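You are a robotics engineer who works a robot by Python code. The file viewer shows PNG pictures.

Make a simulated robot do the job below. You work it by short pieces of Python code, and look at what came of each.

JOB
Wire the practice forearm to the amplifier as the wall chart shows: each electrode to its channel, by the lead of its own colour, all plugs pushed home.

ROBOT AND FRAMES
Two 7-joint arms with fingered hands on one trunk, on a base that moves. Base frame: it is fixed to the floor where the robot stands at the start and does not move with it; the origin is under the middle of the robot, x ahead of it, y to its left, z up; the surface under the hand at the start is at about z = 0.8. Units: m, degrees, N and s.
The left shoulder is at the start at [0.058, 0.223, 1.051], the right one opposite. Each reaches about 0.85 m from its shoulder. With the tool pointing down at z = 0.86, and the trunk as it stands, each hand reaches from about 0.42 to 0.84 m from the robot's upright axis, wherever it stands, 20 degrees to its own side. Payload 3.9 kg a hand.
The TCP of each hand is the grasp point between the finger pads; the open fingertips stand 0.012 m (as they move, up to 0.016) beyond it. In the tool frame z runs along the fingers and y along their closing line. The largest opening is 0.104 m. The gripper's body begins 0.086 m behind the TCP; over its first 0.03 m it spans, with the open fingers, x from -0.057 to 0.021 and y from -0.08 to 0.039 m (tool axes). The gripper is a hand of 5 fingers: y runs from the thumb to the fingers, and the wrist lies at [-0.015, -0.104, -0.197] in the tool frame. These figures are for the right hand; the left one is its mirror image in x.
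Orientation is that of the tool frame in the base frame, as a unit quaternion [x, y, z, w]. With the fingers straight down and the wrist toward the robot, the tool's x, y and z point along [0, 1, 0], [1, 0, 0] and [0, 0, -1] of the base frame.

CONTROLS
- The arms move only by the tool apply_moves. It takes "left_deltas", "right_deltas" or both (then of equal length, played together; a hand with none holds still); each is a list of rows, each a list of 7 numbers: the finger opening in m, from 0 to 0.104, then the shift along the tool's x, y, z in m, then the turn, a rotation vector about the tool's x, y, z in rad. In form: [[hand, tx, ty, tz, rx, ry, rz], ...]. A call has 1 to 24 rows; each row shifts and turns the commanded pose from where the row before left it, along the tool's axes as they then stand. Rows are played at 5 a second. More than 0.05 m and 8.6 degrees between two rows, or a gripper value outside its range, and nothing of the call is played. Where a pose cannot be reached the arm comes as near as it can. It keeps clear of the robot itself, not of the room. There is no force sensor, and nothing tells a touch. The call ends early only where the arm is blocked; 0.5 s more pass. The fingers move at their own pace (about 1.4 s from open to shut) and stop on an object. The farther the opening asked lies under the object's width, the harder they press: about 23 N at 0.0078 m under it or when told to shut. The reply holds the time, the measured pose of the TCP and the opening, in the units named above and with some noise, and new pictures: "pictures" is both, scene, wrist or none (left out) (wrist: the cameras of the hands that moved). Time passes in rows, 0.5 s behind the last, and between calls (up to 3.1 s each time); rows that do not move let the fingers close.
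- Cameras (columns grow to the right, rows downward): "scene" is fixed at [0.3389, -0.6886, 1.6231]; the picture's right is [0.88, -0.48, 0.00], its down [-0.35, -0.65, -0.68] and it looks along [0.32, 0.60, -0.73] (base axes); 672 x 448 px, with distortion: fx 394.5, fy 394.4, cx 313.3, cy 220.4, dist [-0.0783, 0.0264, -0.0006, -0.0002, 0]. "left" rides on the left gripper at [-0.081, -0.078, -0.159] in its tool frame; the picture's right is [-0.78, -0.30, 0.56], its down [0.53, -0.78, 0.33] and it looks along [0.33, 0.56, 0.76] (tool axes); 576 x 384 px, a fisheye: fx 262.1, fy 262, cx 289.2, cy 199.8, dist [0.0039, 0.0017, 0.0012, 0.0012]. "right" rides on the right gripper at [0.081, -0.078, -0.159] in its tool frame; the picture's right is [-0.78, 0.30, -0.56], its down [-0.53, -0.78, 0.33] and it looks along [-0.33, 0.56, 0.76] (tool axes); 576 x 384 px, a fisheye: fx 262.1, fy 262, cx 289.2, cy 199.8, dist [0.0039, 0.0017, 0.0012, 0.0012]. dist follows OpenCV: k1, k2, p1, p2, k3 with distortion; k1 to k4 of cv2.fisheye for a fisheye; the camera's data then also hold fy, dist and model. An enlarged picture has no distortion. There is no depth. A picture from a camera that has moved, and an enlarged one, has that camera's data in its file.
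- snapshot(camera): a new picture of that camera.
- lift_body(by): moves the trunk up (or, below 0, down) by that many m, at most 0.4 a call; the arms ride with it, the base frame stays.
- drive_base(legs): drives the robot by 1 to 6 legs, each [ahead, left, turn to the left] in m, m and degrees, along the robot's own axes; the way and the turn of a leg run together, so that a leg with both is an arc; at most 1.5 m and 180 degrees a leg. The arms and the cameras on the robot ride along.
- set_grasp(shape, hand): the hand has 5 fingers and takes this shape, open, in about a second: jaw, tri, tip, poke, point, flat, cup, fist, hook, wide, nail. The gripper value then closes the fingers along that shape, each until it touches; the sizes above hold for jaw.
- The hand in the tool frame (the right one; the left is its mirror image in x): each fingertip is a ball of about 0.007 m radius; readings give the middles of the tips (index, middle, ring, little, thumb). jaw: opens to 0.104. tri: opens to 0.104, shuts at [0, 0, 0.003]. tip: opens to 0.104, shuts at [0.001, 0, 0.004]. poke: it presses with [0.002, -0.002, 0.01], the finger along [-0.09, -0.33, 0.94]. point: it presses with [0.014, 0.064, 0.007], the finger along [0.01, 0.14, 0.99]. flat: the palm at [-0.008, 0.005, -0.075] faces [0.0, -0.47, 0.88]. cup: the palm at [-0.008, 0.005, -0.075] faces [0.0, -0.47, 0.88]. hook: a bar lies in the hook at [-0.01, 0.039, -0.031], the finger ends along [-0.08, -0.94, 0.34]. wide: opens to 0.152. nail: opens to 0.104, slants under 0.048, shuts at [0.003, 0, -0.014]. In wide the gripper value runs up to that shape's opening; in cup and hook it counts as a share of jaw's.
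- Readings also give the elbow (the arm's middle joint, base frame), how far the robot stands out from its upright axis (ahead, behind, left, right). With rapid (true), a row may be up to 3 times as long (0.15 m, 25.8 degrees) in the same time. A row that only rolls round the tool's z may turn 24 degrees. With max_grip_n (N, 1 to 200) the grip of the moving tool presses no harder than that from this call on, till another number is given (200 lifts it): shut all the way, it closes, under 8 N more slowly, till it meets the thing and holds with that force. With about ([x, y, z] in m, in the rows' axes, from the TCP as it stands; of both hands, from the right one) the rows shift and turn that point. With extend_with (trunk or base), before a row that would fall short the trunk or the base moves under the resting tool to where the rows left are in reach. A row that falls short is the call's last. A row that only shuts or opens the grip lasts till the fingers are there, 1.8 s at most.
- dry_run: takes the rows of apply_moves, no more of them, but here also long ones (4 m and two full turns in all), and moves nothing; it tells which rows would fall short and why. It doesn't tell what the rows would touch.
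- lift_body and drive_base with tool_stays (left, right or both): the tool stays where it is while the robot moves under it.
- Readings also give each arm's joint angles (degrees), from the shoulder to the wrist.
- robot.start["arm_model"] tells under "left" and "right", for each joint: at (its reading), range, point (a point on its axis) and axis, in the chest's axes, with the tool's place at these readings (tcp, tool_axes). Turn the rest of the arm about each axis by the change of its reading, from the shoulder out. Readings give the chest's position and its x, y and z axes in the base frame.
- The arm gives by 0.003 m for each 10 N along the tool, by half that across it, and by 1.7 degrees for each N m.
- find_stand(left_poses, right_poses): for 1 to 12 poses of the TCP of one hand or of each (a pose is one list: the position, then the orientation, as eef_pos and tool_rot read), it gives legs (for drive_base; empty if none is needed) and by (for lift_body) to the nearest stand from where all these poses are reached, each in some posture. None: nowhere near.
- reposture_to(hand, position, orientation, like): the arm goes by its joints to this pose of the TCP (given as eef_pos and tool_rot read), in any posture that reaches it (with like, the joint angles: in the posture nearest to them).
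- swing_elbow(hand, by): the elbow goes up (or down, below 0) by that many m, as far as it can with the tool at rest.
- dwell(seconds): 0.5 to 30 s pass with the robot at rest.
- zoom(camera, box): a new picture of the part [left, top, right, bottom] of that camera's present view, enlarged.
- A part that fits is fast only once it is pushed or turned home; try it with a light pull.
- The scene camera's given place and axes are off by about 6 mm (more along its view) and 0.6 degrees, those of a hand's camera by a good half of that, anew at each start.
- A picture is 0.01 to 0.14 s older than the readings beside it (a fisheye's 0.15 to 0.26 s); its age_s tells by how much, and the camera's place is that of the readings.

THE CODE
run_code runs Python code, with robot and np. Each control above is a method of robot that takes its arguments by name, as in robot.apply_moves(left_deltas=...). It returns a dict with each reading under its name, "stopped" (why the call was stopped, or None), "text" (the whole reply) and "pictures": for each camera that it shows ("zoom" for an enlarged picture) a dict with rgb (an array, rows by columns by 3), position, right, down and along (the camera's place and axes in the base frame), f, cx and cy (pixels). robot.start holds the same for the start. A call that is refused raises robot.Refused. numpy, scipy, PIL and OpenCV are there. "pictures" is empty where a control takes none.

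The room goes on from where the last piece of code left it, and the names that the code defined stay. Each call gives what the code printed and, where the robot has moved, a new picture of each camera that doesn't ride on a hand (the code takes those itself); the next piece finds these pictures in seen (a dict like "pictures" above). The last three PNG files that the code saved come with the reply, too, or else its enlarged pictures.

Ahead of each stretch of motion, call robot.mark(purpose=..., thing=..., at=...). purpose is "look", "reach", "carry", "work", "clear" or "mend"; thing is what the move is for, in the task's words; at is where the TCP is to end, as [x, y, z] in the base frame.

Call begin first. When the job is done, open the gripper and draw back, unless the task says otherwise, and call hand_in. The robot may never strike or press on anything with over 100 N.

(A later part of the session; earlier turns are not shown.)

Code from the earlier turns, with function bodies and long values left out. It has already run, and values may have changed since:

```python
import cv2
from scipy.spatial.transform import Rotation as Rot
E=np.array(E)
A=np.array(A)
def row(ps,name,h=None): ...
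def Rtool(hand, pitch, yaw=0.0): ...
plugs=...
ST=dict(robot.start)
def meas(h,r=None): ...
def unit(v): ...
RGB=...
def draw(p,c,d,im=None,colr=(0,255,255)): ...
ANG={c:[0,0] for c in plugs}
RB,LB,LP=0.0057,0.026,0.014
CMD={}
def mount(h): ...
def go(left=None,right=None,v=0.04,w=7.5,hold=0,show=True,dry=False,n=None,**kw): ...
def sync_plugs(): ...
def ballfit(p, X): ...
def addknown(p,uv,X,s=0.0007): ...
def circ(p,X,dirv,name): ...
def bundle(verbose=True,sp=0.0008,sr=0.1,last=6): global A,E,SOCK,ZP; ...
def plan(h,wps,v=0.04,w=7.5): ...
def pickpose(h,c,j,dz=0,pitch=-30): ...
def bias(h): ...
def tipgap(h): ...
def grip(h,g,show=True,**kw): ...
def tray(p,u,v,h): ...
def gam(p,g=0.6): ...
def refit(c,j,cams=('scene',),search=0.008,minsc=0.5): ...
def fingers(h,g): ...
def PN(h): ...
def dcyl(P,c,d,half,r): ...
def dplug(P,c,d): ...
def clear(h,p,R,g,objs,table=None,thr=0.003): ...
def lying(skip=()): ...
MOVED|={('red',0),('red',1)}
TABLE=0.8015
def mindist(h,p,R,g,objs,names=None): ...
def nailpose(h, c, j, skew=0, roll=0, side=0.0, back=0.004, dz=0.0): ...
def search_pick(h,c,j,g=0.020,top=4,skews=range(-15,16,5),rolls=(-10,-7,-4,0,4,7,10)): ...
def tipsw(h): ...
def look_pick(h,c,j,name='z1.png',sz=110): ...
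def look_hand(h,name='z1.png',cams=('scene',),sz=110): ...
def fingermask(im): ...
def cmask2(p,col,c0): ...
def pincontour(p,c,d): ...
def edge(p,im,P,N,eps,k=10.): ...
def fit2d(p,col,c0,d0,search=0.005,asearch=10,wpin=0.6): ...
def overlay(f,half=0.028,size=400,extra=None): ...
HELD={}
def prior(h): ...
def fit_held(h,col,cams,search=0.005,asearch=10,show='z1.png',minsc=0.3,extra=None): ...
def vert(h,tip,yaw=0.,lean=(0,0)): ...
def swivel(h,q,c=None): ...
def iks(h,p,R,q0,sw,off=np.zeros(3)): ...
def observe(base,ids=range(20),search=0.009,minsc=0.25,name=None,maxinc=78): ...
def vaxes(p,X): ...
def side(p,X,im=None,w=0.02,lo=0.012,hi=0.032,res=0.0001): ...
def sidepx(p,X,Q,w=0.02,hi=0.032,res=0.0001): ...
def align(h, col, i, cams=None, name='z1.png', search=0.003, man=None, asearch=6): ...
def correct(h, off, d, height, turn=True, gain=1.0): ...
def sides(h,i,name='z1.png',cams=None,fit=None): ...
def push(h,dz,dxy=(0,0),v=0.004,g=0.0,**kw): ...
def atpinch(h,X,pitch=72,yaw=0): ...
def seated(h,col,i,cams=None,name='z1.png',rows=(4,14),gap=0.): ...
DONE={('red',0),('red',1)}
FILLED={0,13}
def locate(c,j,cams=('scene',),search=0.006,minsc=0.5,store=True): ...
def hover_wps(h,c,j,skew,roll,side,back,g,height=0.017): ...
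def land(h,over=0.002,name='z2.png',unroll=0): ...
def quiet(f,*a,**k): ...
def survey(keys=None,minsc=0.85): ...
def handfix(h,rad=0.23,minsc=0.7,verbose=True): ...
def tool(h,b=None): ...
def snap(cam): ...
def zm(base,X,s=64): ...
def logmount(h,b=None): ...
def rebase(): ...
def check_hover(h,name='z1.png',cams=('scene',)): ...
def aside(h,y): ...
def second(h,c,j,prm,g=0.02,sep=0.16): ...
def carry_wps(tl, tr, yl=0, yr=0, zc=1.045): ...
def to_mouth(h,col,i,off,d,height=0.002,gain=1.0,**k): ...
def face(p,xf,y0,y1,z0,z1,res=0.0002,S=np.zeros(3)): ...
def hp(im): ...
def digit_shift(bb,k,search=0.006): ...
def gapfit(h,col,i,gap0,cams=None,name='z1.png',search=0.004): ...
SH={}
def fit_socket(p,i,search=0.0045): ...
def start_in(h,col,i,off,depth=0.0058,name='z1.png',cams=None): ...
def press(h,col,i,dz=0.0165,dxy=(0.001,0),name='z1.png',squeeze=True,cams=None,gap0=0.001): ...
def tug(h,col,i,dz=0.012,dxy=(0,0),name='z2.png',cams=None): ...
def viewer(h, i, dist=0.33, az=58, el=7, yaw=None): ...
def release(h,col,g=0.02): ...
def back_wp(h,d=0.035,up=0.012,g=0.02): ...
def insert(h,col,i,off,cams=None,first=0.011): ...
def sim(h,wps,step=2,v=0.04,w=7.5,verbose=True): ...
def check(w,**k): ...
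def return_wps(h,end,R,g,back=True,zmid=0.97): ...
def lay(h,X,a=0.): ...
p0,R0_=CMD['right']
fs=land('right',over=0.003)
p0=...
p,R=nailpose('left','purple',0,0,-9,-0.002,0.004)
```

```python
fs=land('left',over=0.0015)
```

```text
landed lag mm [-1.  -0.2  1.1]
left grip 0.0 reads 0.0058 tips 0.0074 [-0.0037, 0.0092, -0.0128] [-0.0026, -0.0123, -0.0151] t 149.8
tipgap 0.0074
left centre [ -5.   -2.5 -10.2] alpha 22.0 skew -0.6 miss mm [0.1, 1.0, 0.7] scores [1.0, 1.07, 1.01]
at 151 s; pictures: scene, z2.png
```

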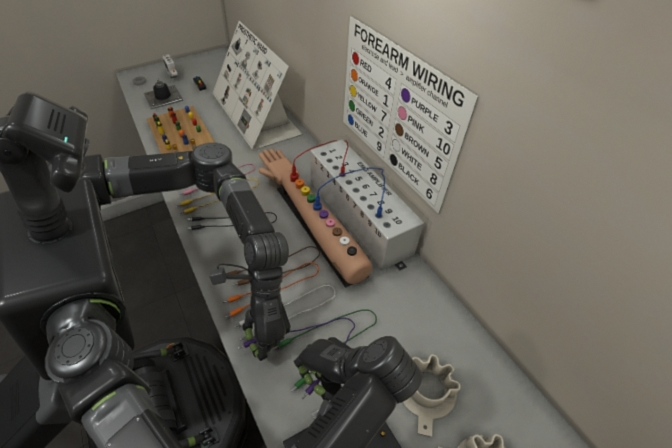

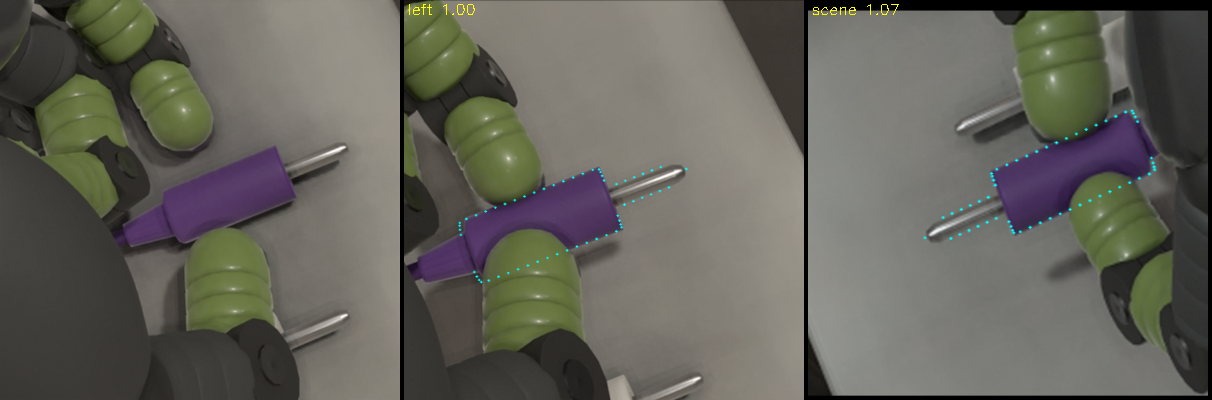

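```python
def sock(i): return np.vstack([E,A])[i]
def standing(skip=()): return {i:(sock(i)+[0,0,LB/2],np.array([0,0,-1.])) for i in FILLED if i not in skip}
def yawtable(h,i,depth=0.0143,g=0.009,yaws=range(-24,25,6)):
    out={}
    for y in yaws:
        p,R=vert(h,sock(i)-[0,0,depth],y); p=p+R@np.array([0,-0.0012,0]); c=clear(h,p,R,g,standing([i]),None,0.02); out[y]=min([x[3] for x in c]+[20.])
    print(h,i,{k:float(v) for k,v in out.items()})
yawtable('left',12); yawtable('right',5)
def carry_wps(tl,tr,yl=0,yr=0,zc=1.07):
    w={}
    for h,t,yw in (('left',tl,yl),('right',tr,yr)):
        p0,R0_=CMD[h]; p,R=vert(h,t,yw); ym=lambda f:p0[1]+(p[1]-p0[1])*f; L=[]; y0=np.degrees(np.arctan2(-R0_[0,1],R0_[1,1]) if h=='right' else np.arctan2(R0_[0,1],-R0_[1,1]))
        L.append((np.array([p0[0]+0.02,ym(0.04),p0[2]+0.07]),Rtool(h,-8,y0*0.7),0))
        L+=[(np.array([0.52,ym(0.45),1.02]),Rtool(h,28,yw*0.3),0),(np.array([min(0.63,p[0]-0.05),ym(0.92),zc]),Rtool(h,58,yw*0.8),0)]
        if p[2]<zc-0.08: L+=[(p+[-0.005,0,0.06],R,0),(p,R,0,0.02)]
        else: L+=[(p,R,0)]
        w[h]=L
    return w
w=carry_wps(A[2]+[0,0,0.010],[0.69,-0.135,0.97],-12,5); check(w)
```

```text
left 12 {-24: 6.2, -18: 3.1, -12: -0.1, -6: -3.1, 0: -6.0, 6: -8.2, 12: -11.1, 18: -10.6, 24: -8.3}
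right 5 {-24: -9.7, -18: -9.7, -12: -8.2, -6: -5.8, 0: -3.5, 6: -1.2, 12: 1.5, 18: 4.2, 24: 7.1}
left end q [ 86.  40. -67.  84.  99. -31. -97.] j6 max -31 j5 82..99 j7 -97..9 max err mm 0.0 lowest elbow [0.4  0.33 1.  ] max step 11
right end q [ 98.  43. -82. 111.  45. -31. -27.] j6 max -31 j5 45..133 j7 -73..-27 max err mm 0.0 lowest elbow [ 0.4  -0.53  1.04] max step 10
22 rows; ['every row is in reach']
at 151 s; pictures: scene
```

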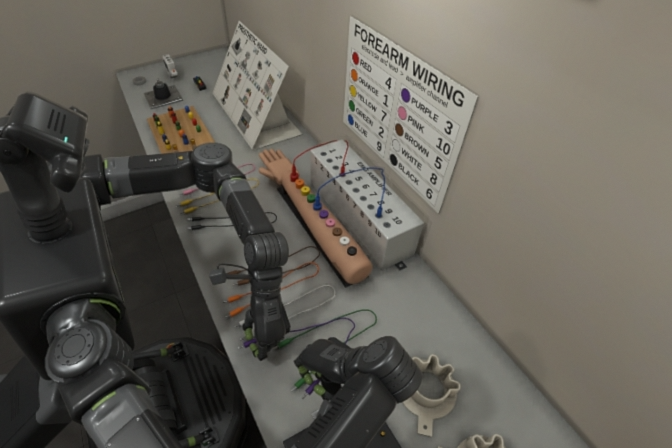

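```python
robot.mark(purpose='carry',thing='purple lead',at=list(vert('left',A[2],-18)[0]))
w=carry_wps(A[2]+[0,0,0.010],[0.69,-0.135,0.965],-18,5); check(w); go(**w,v=0.038,w=6.5)
fs=fit_held('left','purple',['right'],show=None)
off_,d_=align('left','purple',12); row([snap('left'),snap('right')],'z2.png')
```

```text
left end q [  82.   38.  -60.   79.  108.  -39. -111.] j6 max -39 j5 85..108 j7 -111..9 max err mm 0.0 lowest elbow [0.41 0.32 0.98] max step 12
right end q [ 97.  43. -82. 111.  44. -31. -27.] j6 max -31 j5 44..133 j7 -73..-27 max err mm 0.0 lowest elbow [ 0.4  -0.53  1.04] max step 10
22 rows; ['every row is in reach']
left p [0.7918 0.0124 0.968 ] gap 0.0053 elbow z 0.99 q [  84   39  -62   81  108  -38 -110] | err mm [-1.2  2.3  0. ] deg [ 0.2 -0.1  0.2]
right p [ 0.6995 -0.1337  0.9938] gap 0.0052 elbow z 1.05 q [ 98  44 -84 112  42 -31 -24] | err mm [-1.4  0.6 -1. ] deg [-0.  -0.2 -0.2]
left centre [ -5.6  -3.2 -11. ] alpha 18.6 skew 0.9 miss mm [0.1, 0.7] scores [0.56, 0.51]
  left: tip right of hole -1.30 mm, up 10.8 mm; socket shift [1.9 1. ]
  right: tip right of hole -2.40 mm, up 11.2 mm; socket shift [-0.8 -0.8]
left tip-hole mm [-0.81  2.58 11.01] lean deg [-3.6  0.3] miss [0.1, 0.1] model tip [-2.8  1.4 11.3]
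at 157 s; pictures: scene, z1.png, z2.png
```

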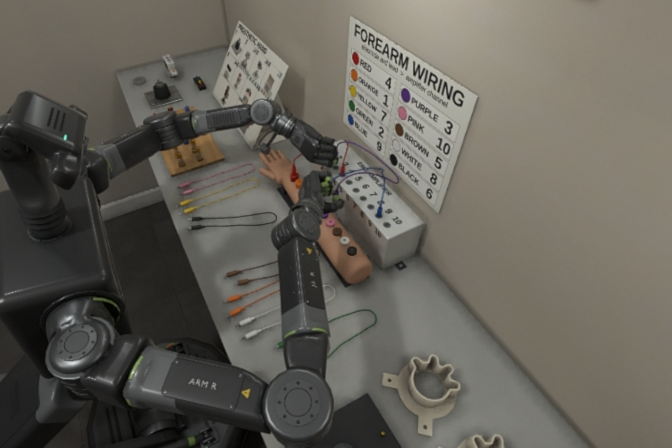

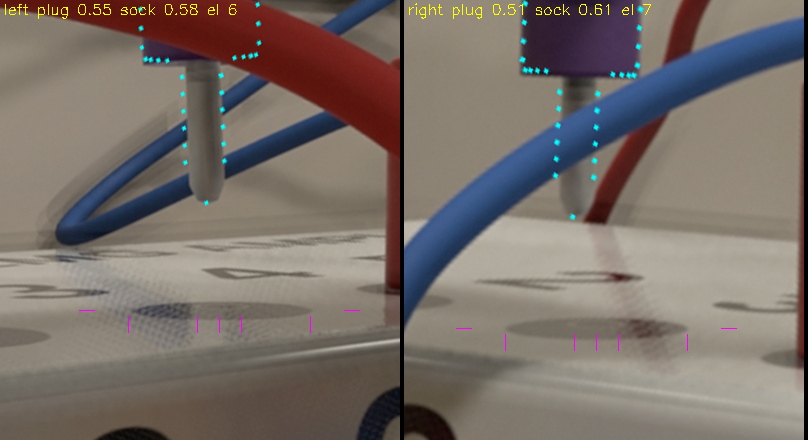

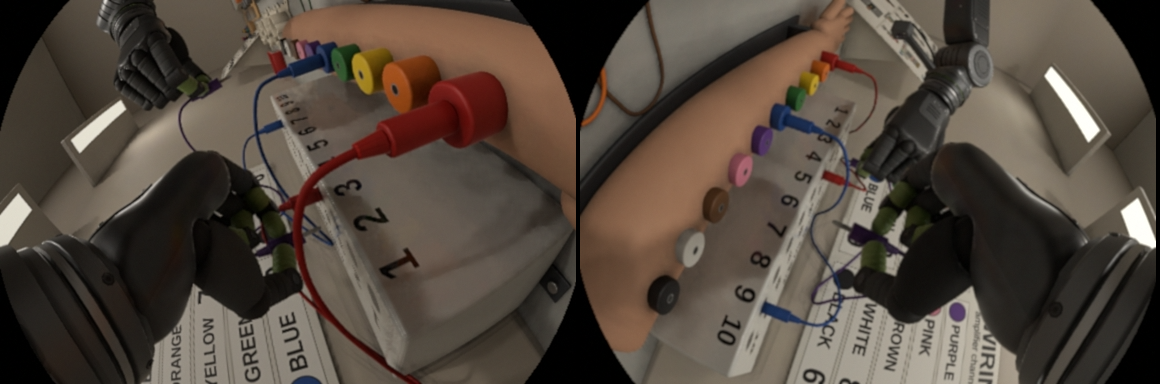

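```python
off_,d_=to_mouth('left','purple',12,off_,d_,height=0.002,gain=0.8)
```

```text
left: tip right of hole 0.70 mm, up 3.4 mm; socket shift [ 1.6 -0.4]
  right: tip right of hole 1.90 mm, up 3.3 mm; socket shift [-0.3 -1. ]
left tip-hole mm [ 0.89 -1.8   3.32] lean deg [-0.7 -0.9] miss [0.0, 0.0] model tip [-1.6 -1.7  2.5]
at 158 s; pictures: scene, z1.png
```

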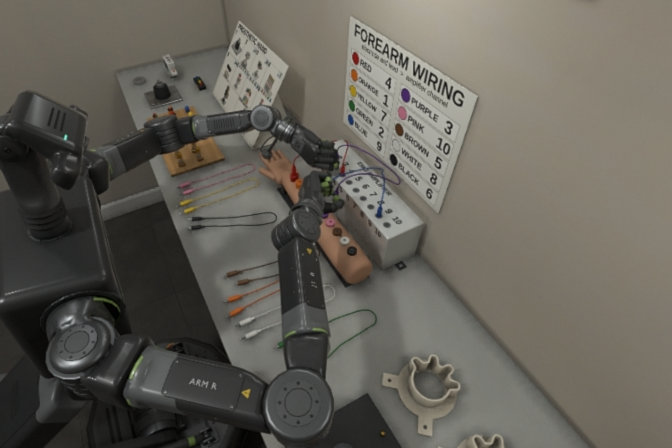

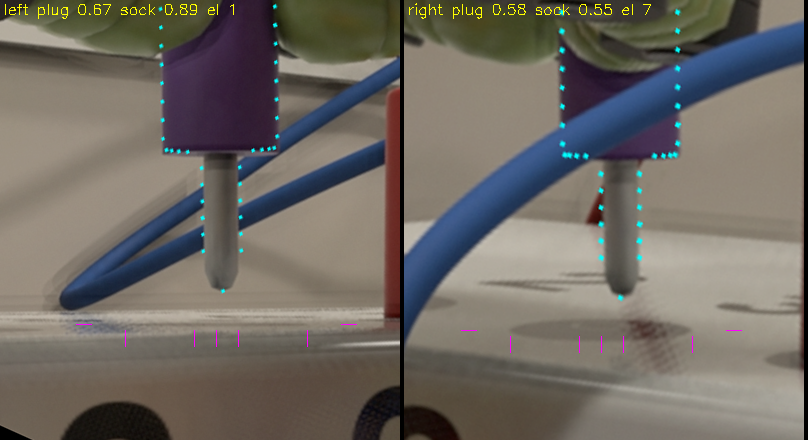

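```python
def trim(h,col,i,off,height=0.0015,gain=0.9,**k):
    p,R=CMD[h]; go(**{h:[(p-gain*np.array([off[0],off[1],0])-[0,0,max(0,off[2]-height)],R,0)]},v=0.003,show=False); return align(h,col,i,**k)
off_,d_=trim('left','purple',12,off_,0.002)
```

```text
left: tip right of hole 0.80 mm, up 3.2 mm; socket shift [ 0.7 -1.9]
  right: tip right of hole 1.90 mm, up 3.2 mm; socket shift [-0.3 -0.9]
left tip-hole mm [ 0.75 -1.86  3.2 ] lean deg [-0.7 -0.5] miss [0.0, 0.1] model tip [-2.3  0.1  0.9]
at 159 s; pictures: scene, z1.png
```

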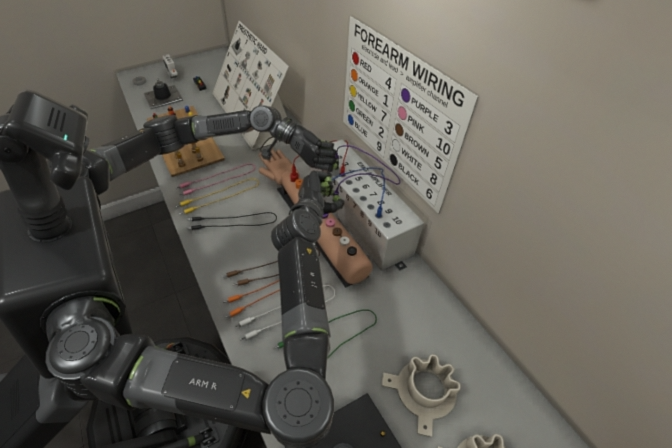

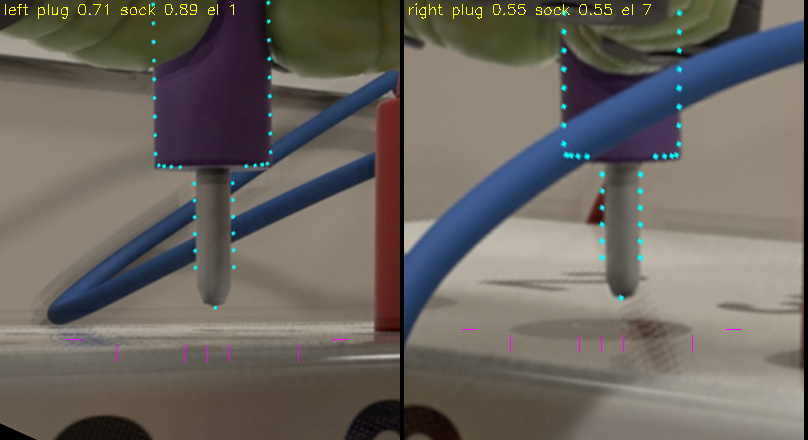

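```python
print(meas('left')[0]-CMD['left'][0]); off_,d_=trim('left','purple',12,off_,0.0018,gain=0.7); print(meas('left')[0]-CMD['left'][0])
```

```text
[ 0.0008  0.0011 -0.0003]
  left: tip right of hole 0.60 mm, up 1.7 mm; socket shift [ 0.5 -2.1]
  right: tip right of hole 0.70 mm, up 1.4 mm; socket shift [-0.3 -0.9]
left tip-hole mm [ 0.12 -0.89  1.59] lean deg [ 0.3 -1.1] miss [0.1, 0.1] model tip [-3.4  1.5 -0.8]
[-0.0012  0.0014 -0.0014]
at 159 s; pictures: scene, z1.png
```

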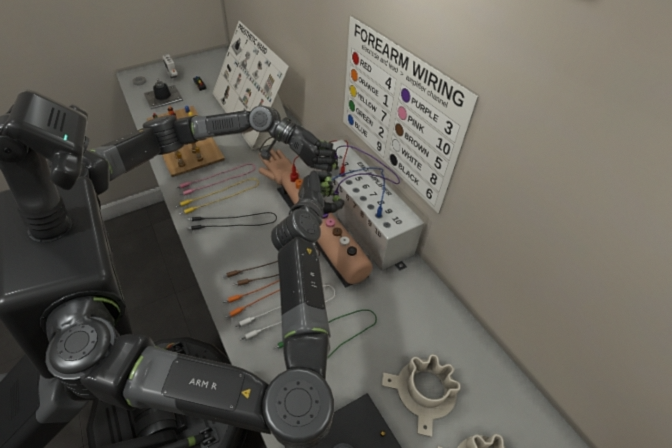

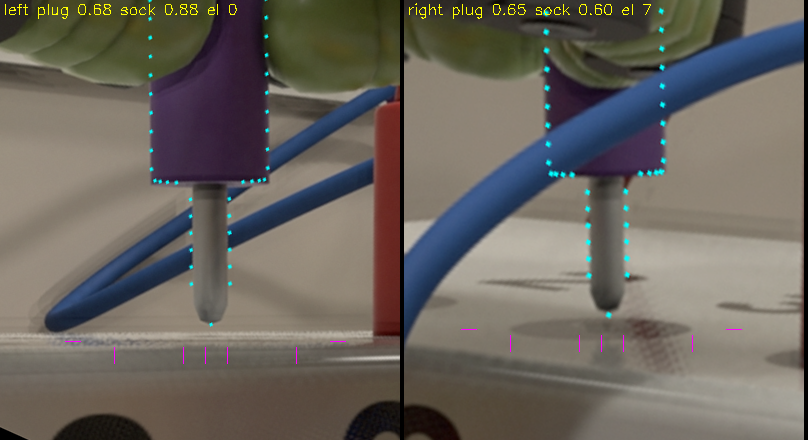

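```python
def cmask(p,col):
    im=cv2.GaussianBlur(np.asarray(p['rgb']).astype(np.float32),(0,0),0.8)
    if col=='white':
        g=im.mean(2); return np.clip((g-np.median(g)-5)/30,0,1).astype(np.float32)
    if col=='black':
        g=im.mean(2); return np.clip((0.62*np.median(g)-g)/(0.25*np.median(g)),0,1).astype(np.float32)
    ch=im/(im.sum(2,keepdims=True)+12); t=np.array(RGB[col],float); t=t/(t.sum()+12); g=np.array([.352,.33,.295])*0.97
    a=(ch-g)@(t-g)/((t-g)@(t-g)); o=np.linalg.norm(ch-g-a[...,None]*(t-g),axis=2)/np.linalg.norm(t-g)
    return (np.clip((a-0.17)/0.42,0,1)*np.clip((0.75-o)/0.3,0,1)).astype(np.float32)
res=insert('left','purple',12,off_*[0.6,0.6,1])
```

```text
gap mm [(np.float64(10.9), 0.51), (np.float64(10.7), 0.4)] top leans toward x,y [-1.8  2.9] lag [-0.7 -0.3  0.7]
[-0.0038, 0.0083, -0.0133] [-0.0017, -0.0126, -0.0155]
gap mm [(np.float64(6.1), 0.47), (np.float64(5.6), 0.35)] top leans toward x,y [-1.   2.8] lag [-1.4  1.1  5.6]
[-0.0038, 0.0083, -0.0133] [-0.0014, -0.0127, -0.0152]
gap mm [(np.float64(1.1), 0.36), (np.float64(0.1), 0.28)] top leans toward x,y [-1.1 -4.9] lag [-1.8  2.3  9.7]
at 163 s; pictures: scene, z1.png, z2.png
```

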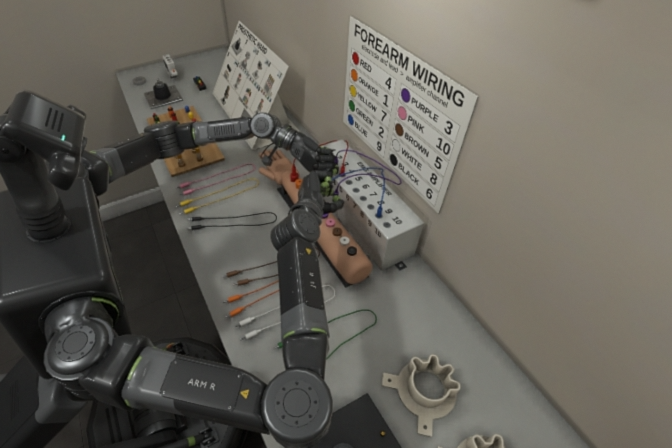

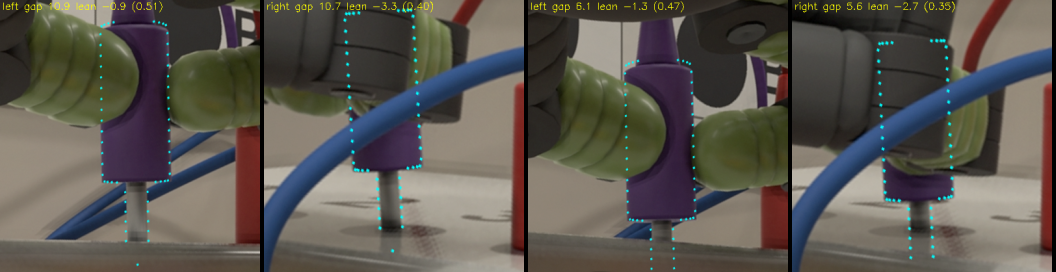

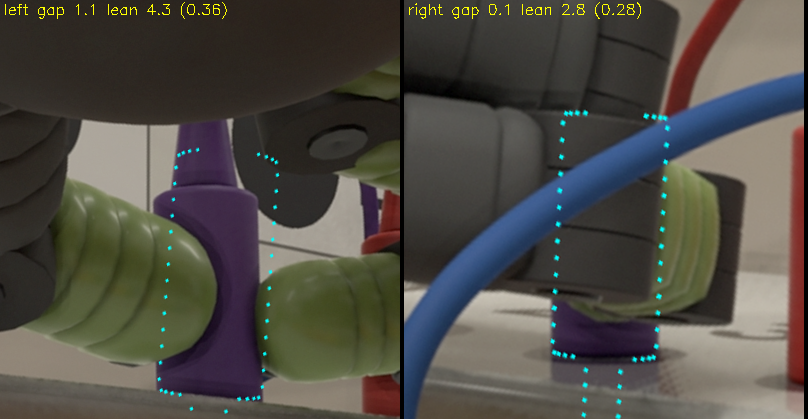

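```python
o,L,ims=tug('left','purple',12,0.0135,(0.0,0.0005))
def retreat_amp(h,pv,Rv,g=0.02):
    p,R=CMD[h]; z=unit([R[0,2],R[1,2],0]); a=p-0.022*z+[0,0,0.012]; b=p-0.06*z; b[2]=1.005; c=np.array([0.685,b[1]+(pv[1]-b[1])*0.7,1.0])
    return [(a,R,g,0.012),(b,R,g,0.025),(c,Rv,g),(pv,Rv,g)]
if abs(o[1][0])<0.0008:
    release('left','purple'); FILLED.add(12); pv,Rv=viewer('left',5,0.36,56,8); pr,Rr=vert('right',E[5]+[0,0,0.009],15); print(pv)
    robot.mark(purpose='carry',thing='purple lead, plug to the purple electrode',at=list(pr)); p0,R0_=CMD['right']
    w=dict(left=retreat_amp('left',pv,Rv),right=[(p0+(pr-p0)*0.08,R0_,0,0.0016),(pr+[-0.002,0,0.025],Rr,0),(pr,Rr,0,0.012)])
    check(w); go(**w,v=0.03)
    fs=fit_held('right','purple',['left'],show=None); off_,d_=align('right','purple',5)
```

```text
gap mm [(np.float64(3.2), 0.36), (np.float64(0.0), 0.32)] top leans toward x,y [-3.  -4.3] lag [-0.3  0.3 -1.4]
[0.6433 0.0984 0.9713]
left end q [ 75.  71. -62. 119.  99. -23. -92.] j6 max -23 j5 95..107 j7 -115..-89 max err mm 0.0 lowest elbow [0.4  0.33 0.96] max step 7
right end q [ 94.  38. -90. 104.  43. -17. -31.] j6 max -17 j5 42..47 j7 -31..-24 max err mm 0.0 lowest elbow [ 0.41 -0.5   1.02] max step 9
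10 rows; ['every row is in reach']
left p [0.6425 0.0999 0.9725] gap 0.0206 elbow z 1.01 q [ 76  72 -63 119 100 -22 -93] | err mm [-0.8  1.5  1.2] deg [-0.2  0.1 -0.1]
right p [ 0.6992 -0.0816  0.9292] gap 0.0048 elbow z 1.02 q [ 93  38 -89 105  42 -18 -31] | err mm [-0.5  1.8 -1.4] deg [-0.1 -0.1 -0. ]
right centre [ 6.2 -0.3 -7.1] alpha 12.9 skew -1.3 miss mm [0.1, 0.6] scores [0.9, 1.12]
  right: tip right of hole -3.70 mm, up 9.0 mm; socket shift [ 2.2 -0.7]
  left: tip right of hole -0.20 mm, up 8.0 mm; socket shift [ 1.6 -1. ]
right tip-hole mm [-1.89  3.2   8.72] lean deg [-7.9 -0.7] miss [0.2, 0.2] model tip [-1.9  0.3  8.2]
at 169 s; pictures: scene, z2.png, z1.png
```

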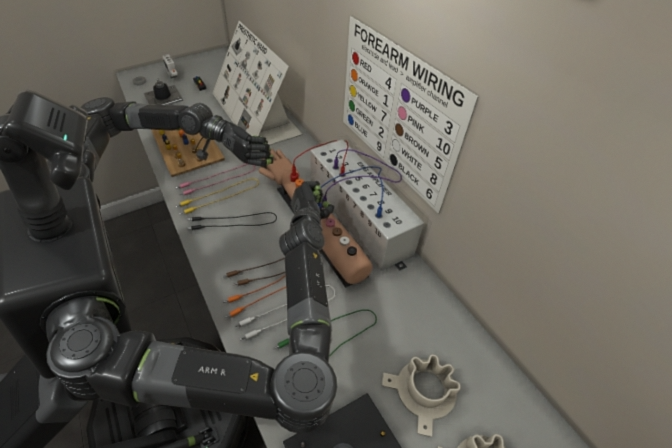

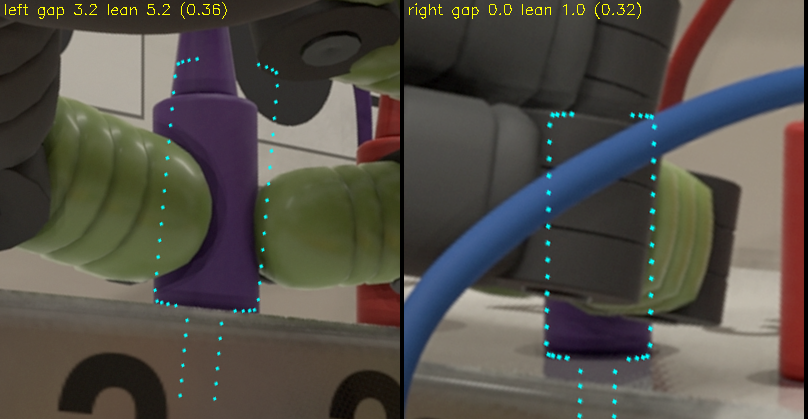

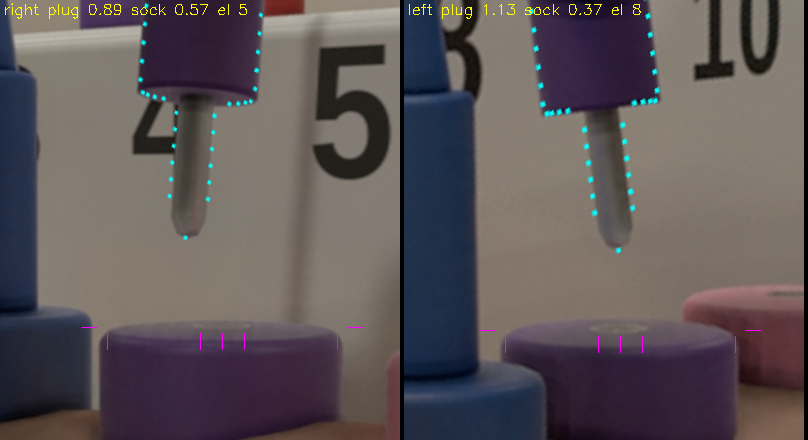

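```python
off_,d_=to_mouth('right','purple',5,off_*[0.9,0.9,1],d_,height=0.003,gain=0.85); print(ST['right_joint angles'])
```

```text
right: tip right of hole -0.20 mm, up 3.4 mm; socket shift [ 1.7 -0.4]
  left: tip right of hole 0.90 mm, up 3.8 mm; socket shift [ 1.4 -1. ]
right tip-hole mm [-0.72 -0.45  3.61] lean deg [-2.4 -0.2] miss [0.2, 0.2] model tip [-0.2 -2.6  3. ]
[84.3, 39.4, -82.0, 106.9, 30.4, -17.7, -31.4]
at 170 s; pictures: scene, z1.png
```

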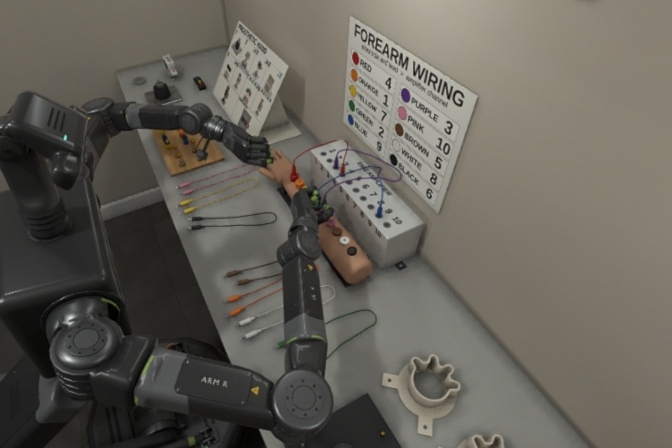

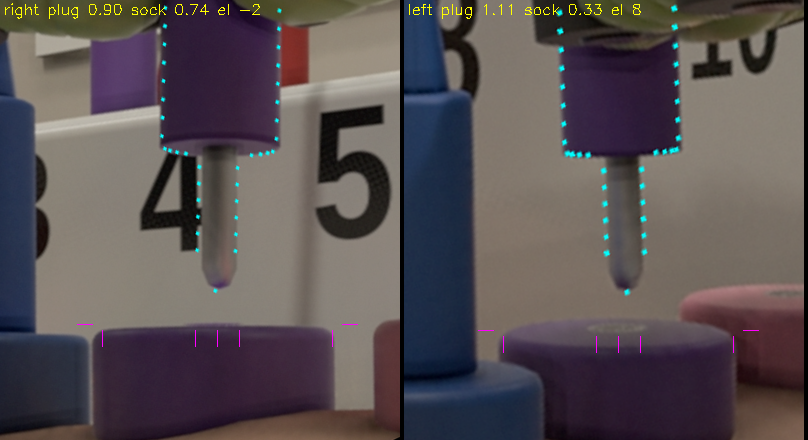

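```python
res=insert('right','purple',5,np.array([-0.0005,-0.0008,0.0036]))
```

```text
gap mm [(np.float64(10.7), 0.51), (np.float64(11.0), 0.48)] top leans toward x,y [ 2.6 -3.6] lag [1.1 1.7 0.4]
[0.0032, 0.0089, -0.0127] [0.0017, -0.0119, -0.0152]
gap mm [(np.float64(4.9), 0.55), (np.float64(1.3), 0.45)] top leans toward x,y [-0.3  0.5] lag [-1.5  1.   3.8]
[0.0032, 0.0089, -0.0127] [0.0017, -0.0119, -0.0152]
gap mm [(np.float64(2.6), 0.63), (np.float64(1.0), 0.47)] top leans toward x,y [0.9 0.5] lag [-1.9  1.2  4.2]
at 174 s; pictures: scene, z1.png, z2.png
```

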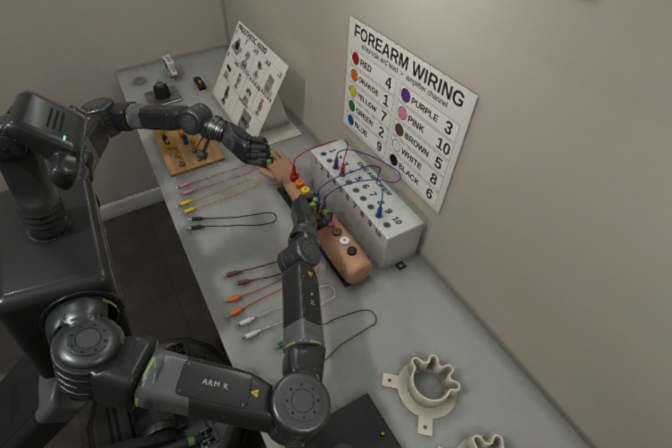

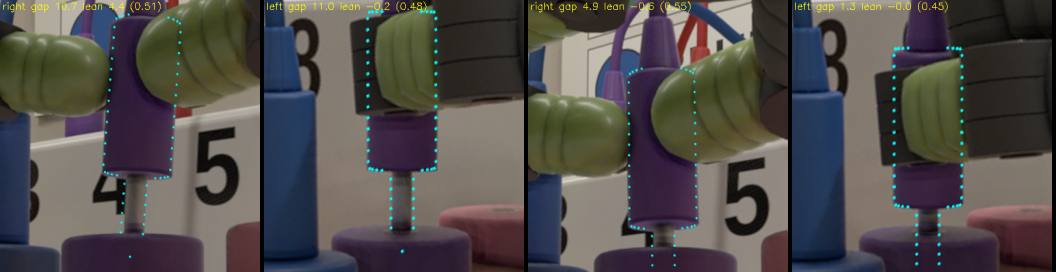

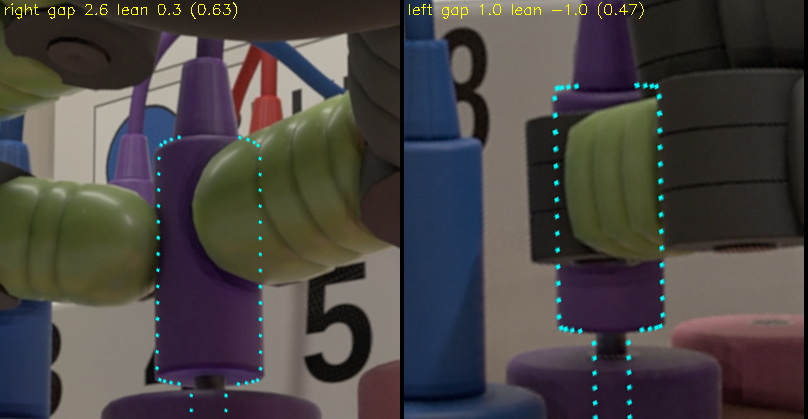

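```python
VSH={}
_align=align
def align(h,col,i,**k):
    r=_align(h,col,i,**k); VSH.clear(); VSH.update(SH); return r
def gapfit(h,col,i,gap0,cams=None,name='z1.png',search=0.004):
    X=np.vstack([E,A])[i]; o='left' if h=='right' else 'right'; ims=[]; out=[]; Nn=[]
    for cam in cams or [h,o]:
        bb=snap(cam); dist=np.linalg.norm(X-bb['position']); z=zm(bb,X+[0,0,0.013],max(30 if cam=='scene' else 50,int(bb['f']*0.065/dist))); v,r,u=vaxes(z,X)
        if cam!=h and cam in VSH:
            # that camera stands still: keep its pose and socket shift from the alignment
            if (cam,i) in VPOSE:
                for k_,v_ in VPOSE[cam,i].items(): z[k_]=v_
                v,r,u=vaxes(z,X)
            sh=VSH[cam]
        else: sh=fit_socket(z,i,0.007)[0]
        S=sh[0]*r+sh[1]*u; f=fit2d(z,col,X+S+[0,0,gap0+LB/2],np.array([0,0,-1.]),search,3,wpin=0.0)
        F=f['c']+LB/2*f['d']-X-S; gap=(F@u)/u[2]; lean=np.degrees(-f['d']@r); out.append((gap,f['s'])); Nn.append((r[:2],np.clip(lean,-3,3)))
        im=side(z,X,draw(z,f['c'],f['d'],gam(z,0.8)),w=0.022,lo=0.008,hi=0.038,res=0.00011); a_=sidepx(z,X,X+S,0.022,0.038,0.00011)
        for t in (-1,1): cv2.line(im,(a_[0]+t*70,a_[1]),(a_[0]+t*90,a_[1]),(255,0,255),1)
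        cv2.putText(im,'%s gap %.1f lean %.1f (%.2f)'%(cam,gap*1e3,lean,f['s']),(3,14),0,0.5,(255,255,0),1); ims.append(im)
    L=np.linalg.lstsq(np.array([n[0] for n in Nn]),np.array([n[1] for n in Nn]),rcond=None)[0]
    print('gap mm',[(round(float(g)*1e3,1),round(float(s),2)) for g,s in out],'top leans toward x,y',np.round(L,1),'lag',np.round((meas(h)[0]-CMD[h][0])*1e3,1))
    if name: row(ims,name)
    return out,L,ims
VPOSE={}
def align(h,col,i,**k):
    r=_align(h,col,i,**k); VSH.clear(); VSH.update(SH); o='left' if h=='right' else 'right'; b=snap(o); VPOSE[o,i]={k_:b[k_] for k_ in('position','right','down','along')}; return r
VSH['left']=np.array([0.0014,-0.001])
o,L,ims=press('right','purple',5,0.0068,(0,-0.0002),squeeze=False,gap0=0.0005)
```

```text
[0.0029, 0.0088, -0.0114] [0.001, -0.0123, -0.0152]
gap mm [(2.1, 0.39), (-0.1, 0.28)] top leans toward x,y [ 2.5 -1.8] lag [-2.   0.9  8.8]
at 175 s; pictures: scene, z1.png
```

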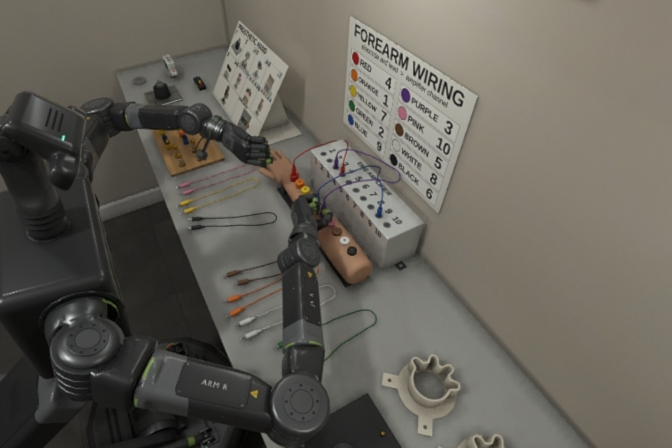

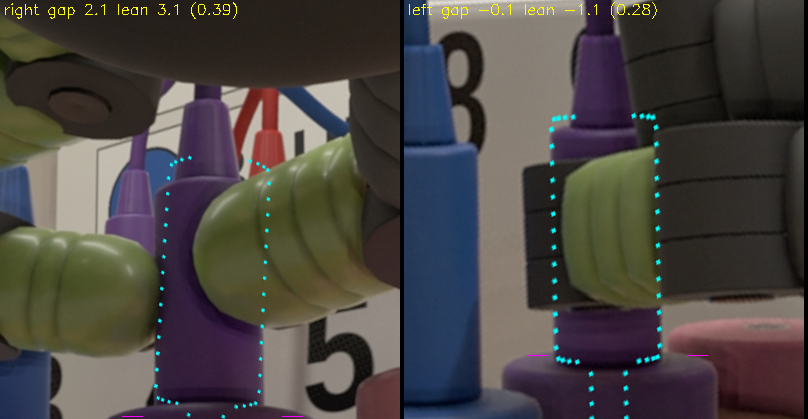

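```python
o,L,ims=tug('right','purple',5,0.0125)
locate('green',0,search=0.01); locate('green',1,search=0.01)
search_pick('left','green',0,top=2); search_pick('right','green',1,top=2)
```

```text
gap mm [(1.6, 0.34), (0.9, 0.29)] top leans toward x,y [ 1.6 -1.6] lag [-0.6  0.6 -1.8]
  scene green 0 [ 0.4593 -0.3193] ang 1.9 score 1.02
  scene green 1 [ 0.4538 -0.4206] ang 14.4 score 0.31
cost,skew,roll,side,back,target mm,others mm [0.0, 0.0, 0.0, 0.0, 0.005, 4.6184, 34.5031]
cost,skew,roll,side,back,target mm,others mm [0.1, 0.0, 0.0, 0.0, 0.003, 4.6184, 32.5989]
cost,skew,roll,side,back,target mm,others mm [0.0, 0.0, 0.0, 0.0, 0.005, 4.6184, 1000.0]
cost,skew,roll,side,back,target mm,others mm [0.1, 0.0, 0.0, 0.0, 0.003, 4.6184, 1000.0]
at 176 s; pictures: scene, z2.png
```

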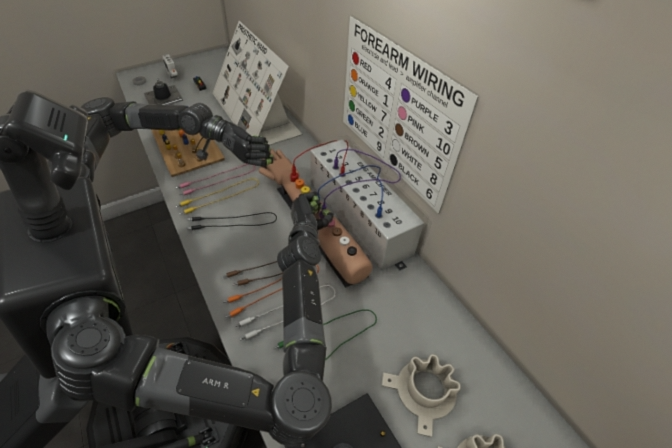

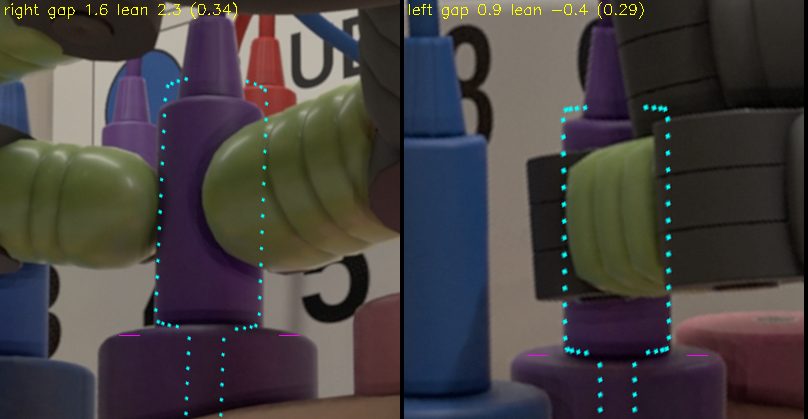

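```python
release('right','purple'); FILLED.add(5)
p,R=hover_wps('right','green',1,0,0,0,0.005,0.022)
w=dict(right=return_wps('right',p,R,0.022),left=return_wps('left',np.array([0.49,-0.19,0.90]),Rtool('left',-21,2),0.022,back=False))
check(w); robot.mark(purpose='reach',thing='green lead',at=list(p-[0,0,0.017]))
go(**w,w=7); check_hover('right'); row([gam(zm(snap('scene'),[0.76,-0.07,0.93],120),.8)],'z2.png')
```

```text
right end q [ 94.  68. -93.  94. 127. -93. -74.] j6 max -18 j5 27..131 j7 -74..-29 max err mm 0.0 lowest elbow [ 0.39 -0.51  0.97] max step 17
left end q [ 88.  13. -70.  89. 105. -75.  -8.] j6 max -29 j5 72..105 j7 -70..-7 max err mm 0.0 lowest elbow [0.46 0.19 0.99] max step 23
24 rows; ['every row is in reach']
left p [ 0.4888 -0.1901  0.8998] gap 0.0222 elbow z 1.01 q [ 90  14 -72  90 107 -73  -8] | err mm [-1.2 -0.1 -0.2] deg [0.  0.1 0.1]
right p [ 0.4563 -0.4133  0.8119] gap 0.0212 elbow z 1.05 q [ 100   68 -101   95  130  -91  -74] | err mm [ 1.3  1.1 -0.1] deg [-0.  -0.1  0. ]
  right green 1 [ 0.4517 -0.4126] ang 17.1 score 1.10
  scene green 1 [ 0.4524 -0.4135] ang 16.0 score 1.16
right to go mm [ -1.7   2.1 -16.6] tipgap 0.0223
at 184 s; pictures: scene, z1.png, z2.png
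```

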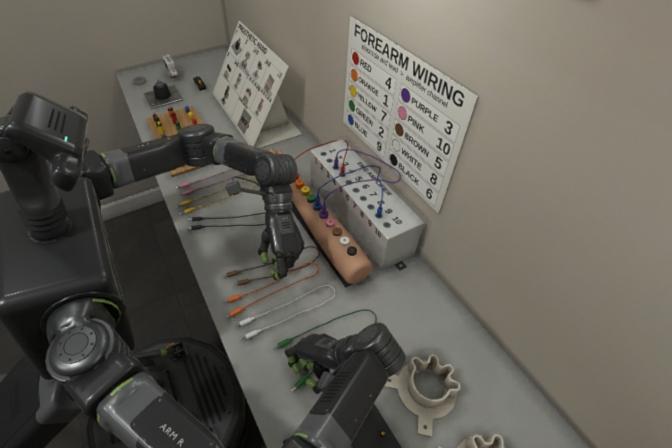

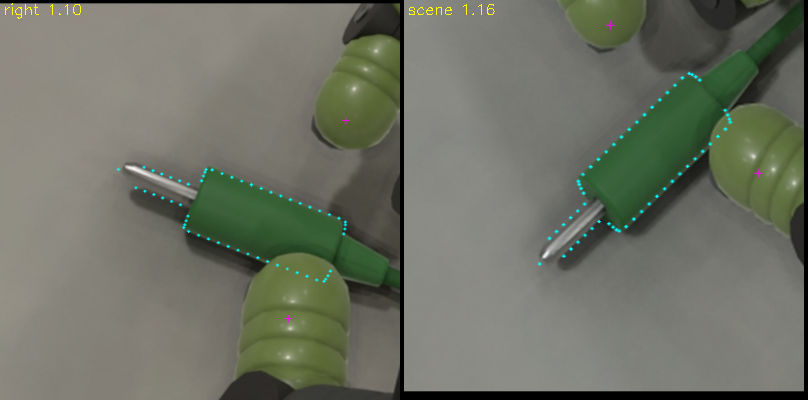

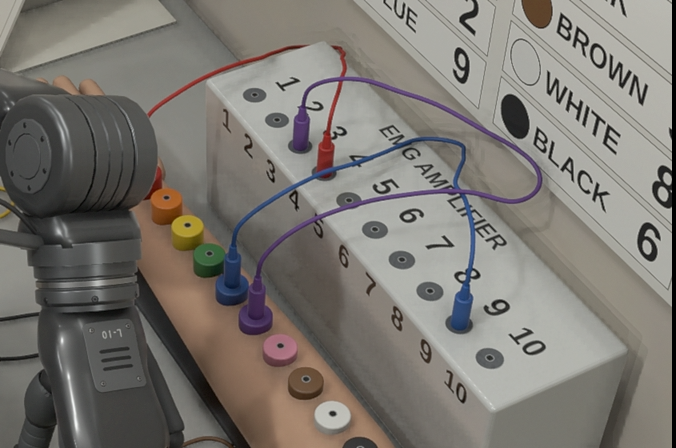

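```python
fs=land('right',over=0.0025)
if fs[0]['s']>0.7:
    locate('green',0); second('left','green',0,(0,0,0,0.005),g=0.022)
```

```text
landed lag mm [0.6 0.4 0.1]
right grip 0.0 reads 0.0115 tips 0.0099 [0.0044, 0.0104, -0.0142] [0.0036, -0.0138, -0.0155] t 185.8
tipgap 0.0086
right centre [  6.2   1.  -10. ] alpha 21.8 skew -2.2 miss mm [0.4, 1.5, 0.9] scores [1.2, 1.16, 0.96]
  scene green 0 [ 0.4592 -0.3194] ang 1.8 score 1.28
left p [ 0.4607 -0.3203  0.8127] gap 0.0222 elbow z 0.99 q [ 89  -5 -86  75 104 -58  -8] | err mm [-0.5 -1.   0.7] deg [0.1 0.1 0. ]
right p [ 0.5132 -0.4778  0.8848] gap 0.0071 elbow z 1.07 q [ 107   68  -95   81  130 -101  -84] | err mm [-0.1  1.5 -0.2] deg [ 0.1 -0.   0.1]
  left green 0 [ 0.4597 -0.3208] ang -0.8 score 1.16
  scene green 0 [ 0.4592 -0.3179] ang -1.0 score 1.13
left to go mm [  0.5  -0.9 -18.3] tipgap 0.0241
at 190 s; pictures: scene, z2.png, z1.png
```

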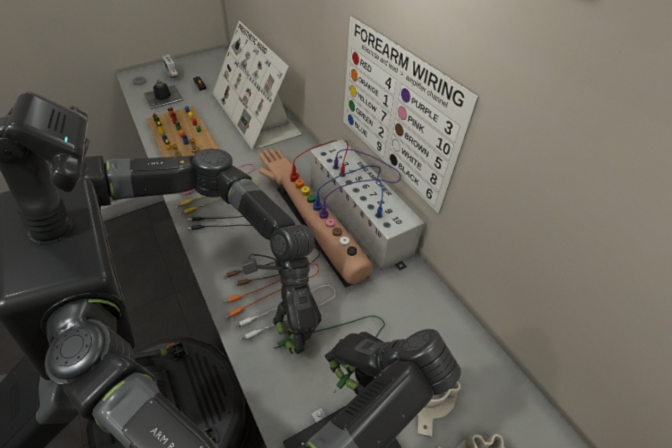

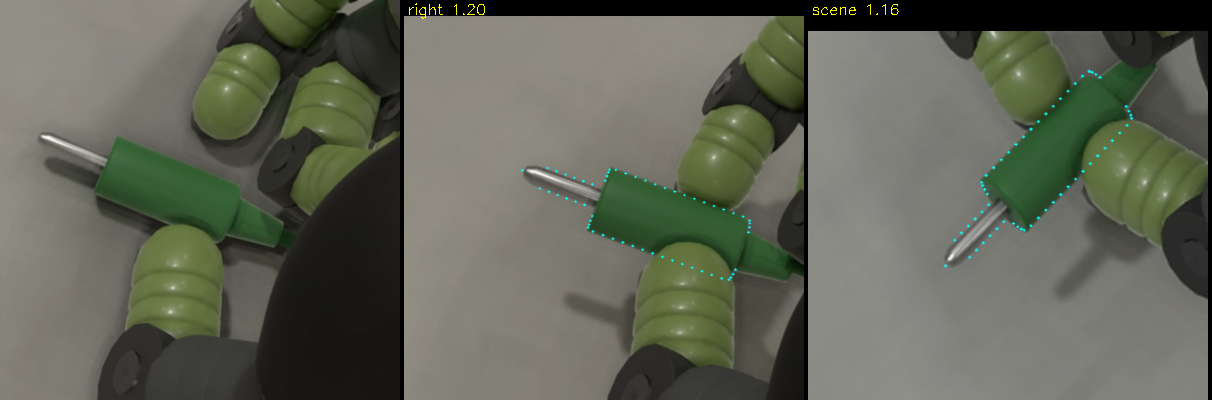

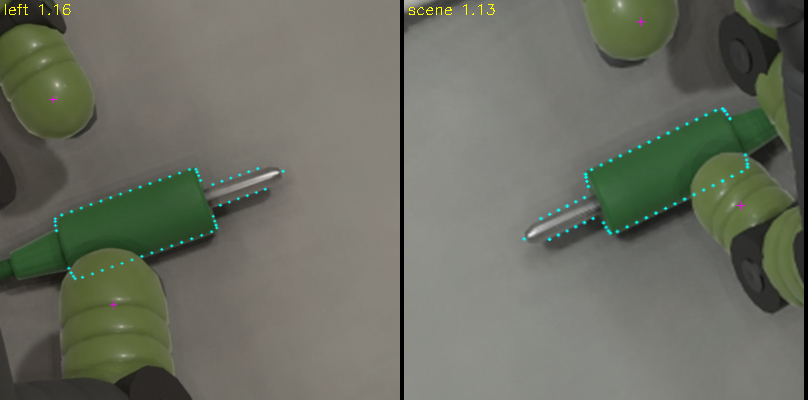

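```python
def predict(h,da=-4):
    ct,dt=HELD[h]; s=-1 if h=='left' else 1; Q=Rot.from_rotvec([0,-s*np.radians(da),0]).as_matrix(); pv=ct-0.005*dt; HELD[h]=(pv+Q@(ct-pv),Q@dt)
fs=land('left',over=0.002)
if fs[0]['s']>0.7:
    predict('left'); predict('right',-6); yawtable('left',11); yawtable('right',3)
    w=carry_wps(A[1]+[0,0,0.010],[0.662,-0.10,0.965],-18,3); check(w)
```

```text
landed lag mm [0.4 1.9 2.3]
left grip 0.0 reads 0.0121 tips 0.0111 [-0.0045, 0.0104, -0.0135] [-0.0025, -0.0148, -0.0164] t 192.0
tipgap 0.0091
left centre [ -7.1  -1.8 -10.9] alpha 21.9 skew -4.7 miss mm [0.2, 1.1, 1.1] scores [1.2, 1.12, 1.08]
left 11 {-24: 5.1, -18: 2.2, -12: -0.7, -6: -3.5, 0: -5.8, 6: -8.1, 12: -9.6, 18: -8.8, 24: -8.3}
right 3 {-24: 7.2, -18: 4.2, -12: 1.1, -6: -2.3, 0: -5.8, 6: -9.0, 12: -12.2, 18: -10.1, 24: -8.6}
left end q [  78.   41.  -56.   78.  118.  -38. -122.] j6 max -38 j5 87..118 j7 -122..-2 max err mm 0.0 lowest elbow [0.39 0.33 0.97] max step 13
right end q [ 96.  39. -85. 118.  23. -40. -10.] j6 max -40 j5 23..132 j7 -81..-10 max err mm 0.0 lowest elbow [ 0.41 -0.51  1.04] max step 17
22 rows; ['every row is in reach']
at 194 s; pictures: scene, z2.png
```

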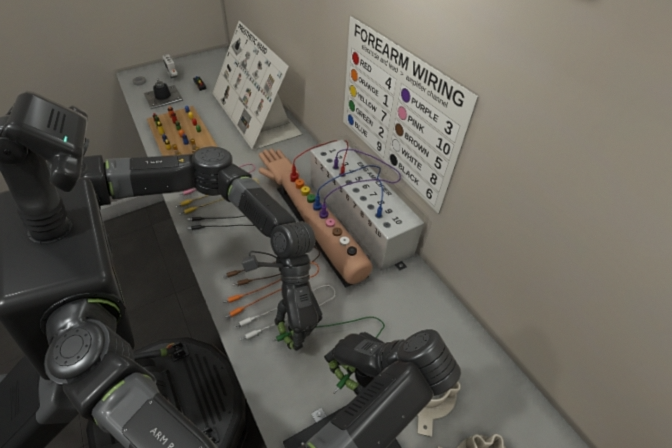

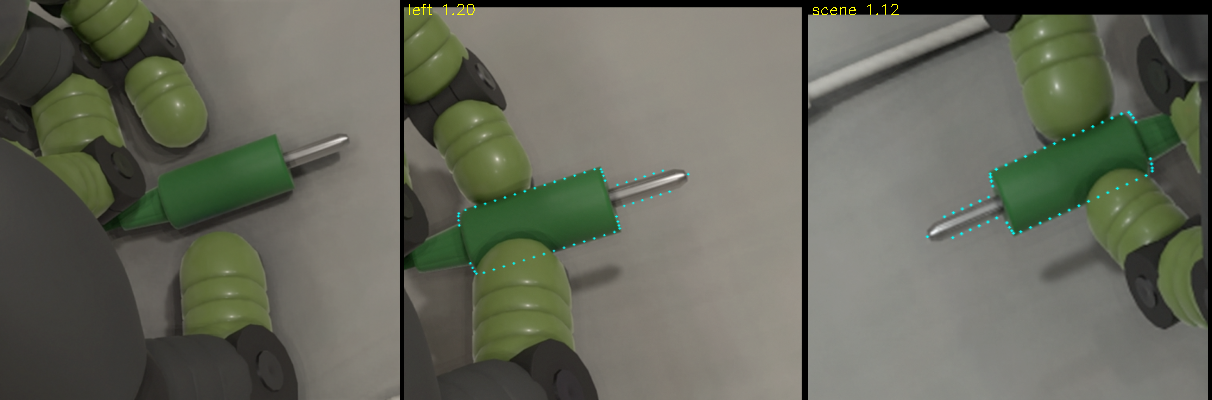

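```python
robot.mark(purpose='carry',thing='green lead',at=list(w['left'][-1][0])); go(**w,v=0.038,w=6.5)
fs=fit_held('left','green',['right'],show=None)
off_,d_=align('left','green',11); row([snap('left'),snap('right')],'z2.png')
```

```text
left p [0.7936 0.0439 0.9715] gap 0.0064 elbow z 0.97 q [  79   42  -58   80  118  -37 -121] | err mm [-1.2 -0.6  0.8] deg [ 0.   0.  -0.2]
right p [ 0.6726 -0.0987  0.9921] gap 0.0058 elbow z 1.05 q [ 98  40 -87 118  21 -39  -6] | err mm [-1.3  1.8 -3.5] deg [ 0. -0. -0.]
left centre [ -7.   -2.2 -12. ] alpha 18.5 skew -5.7 miss mm [0.1, 0.5] scores [0.85, 0.83]
  left: tip right of hole 0.50 mm, up 12.6 mm; socket shift [-0.8 -0.5]
  right: tip right of hole -1.20 mm, up 12.4 mm; socket shift [0.2 0.2]
left tip-hole mm [-1.24  0.47 12.44] lean deg [0.5 0.6] miss [0.1, 0.1] model tip [-0.4  0.9 12.1]
at 200 s; pictures: scene, z1.png, z2.png
```

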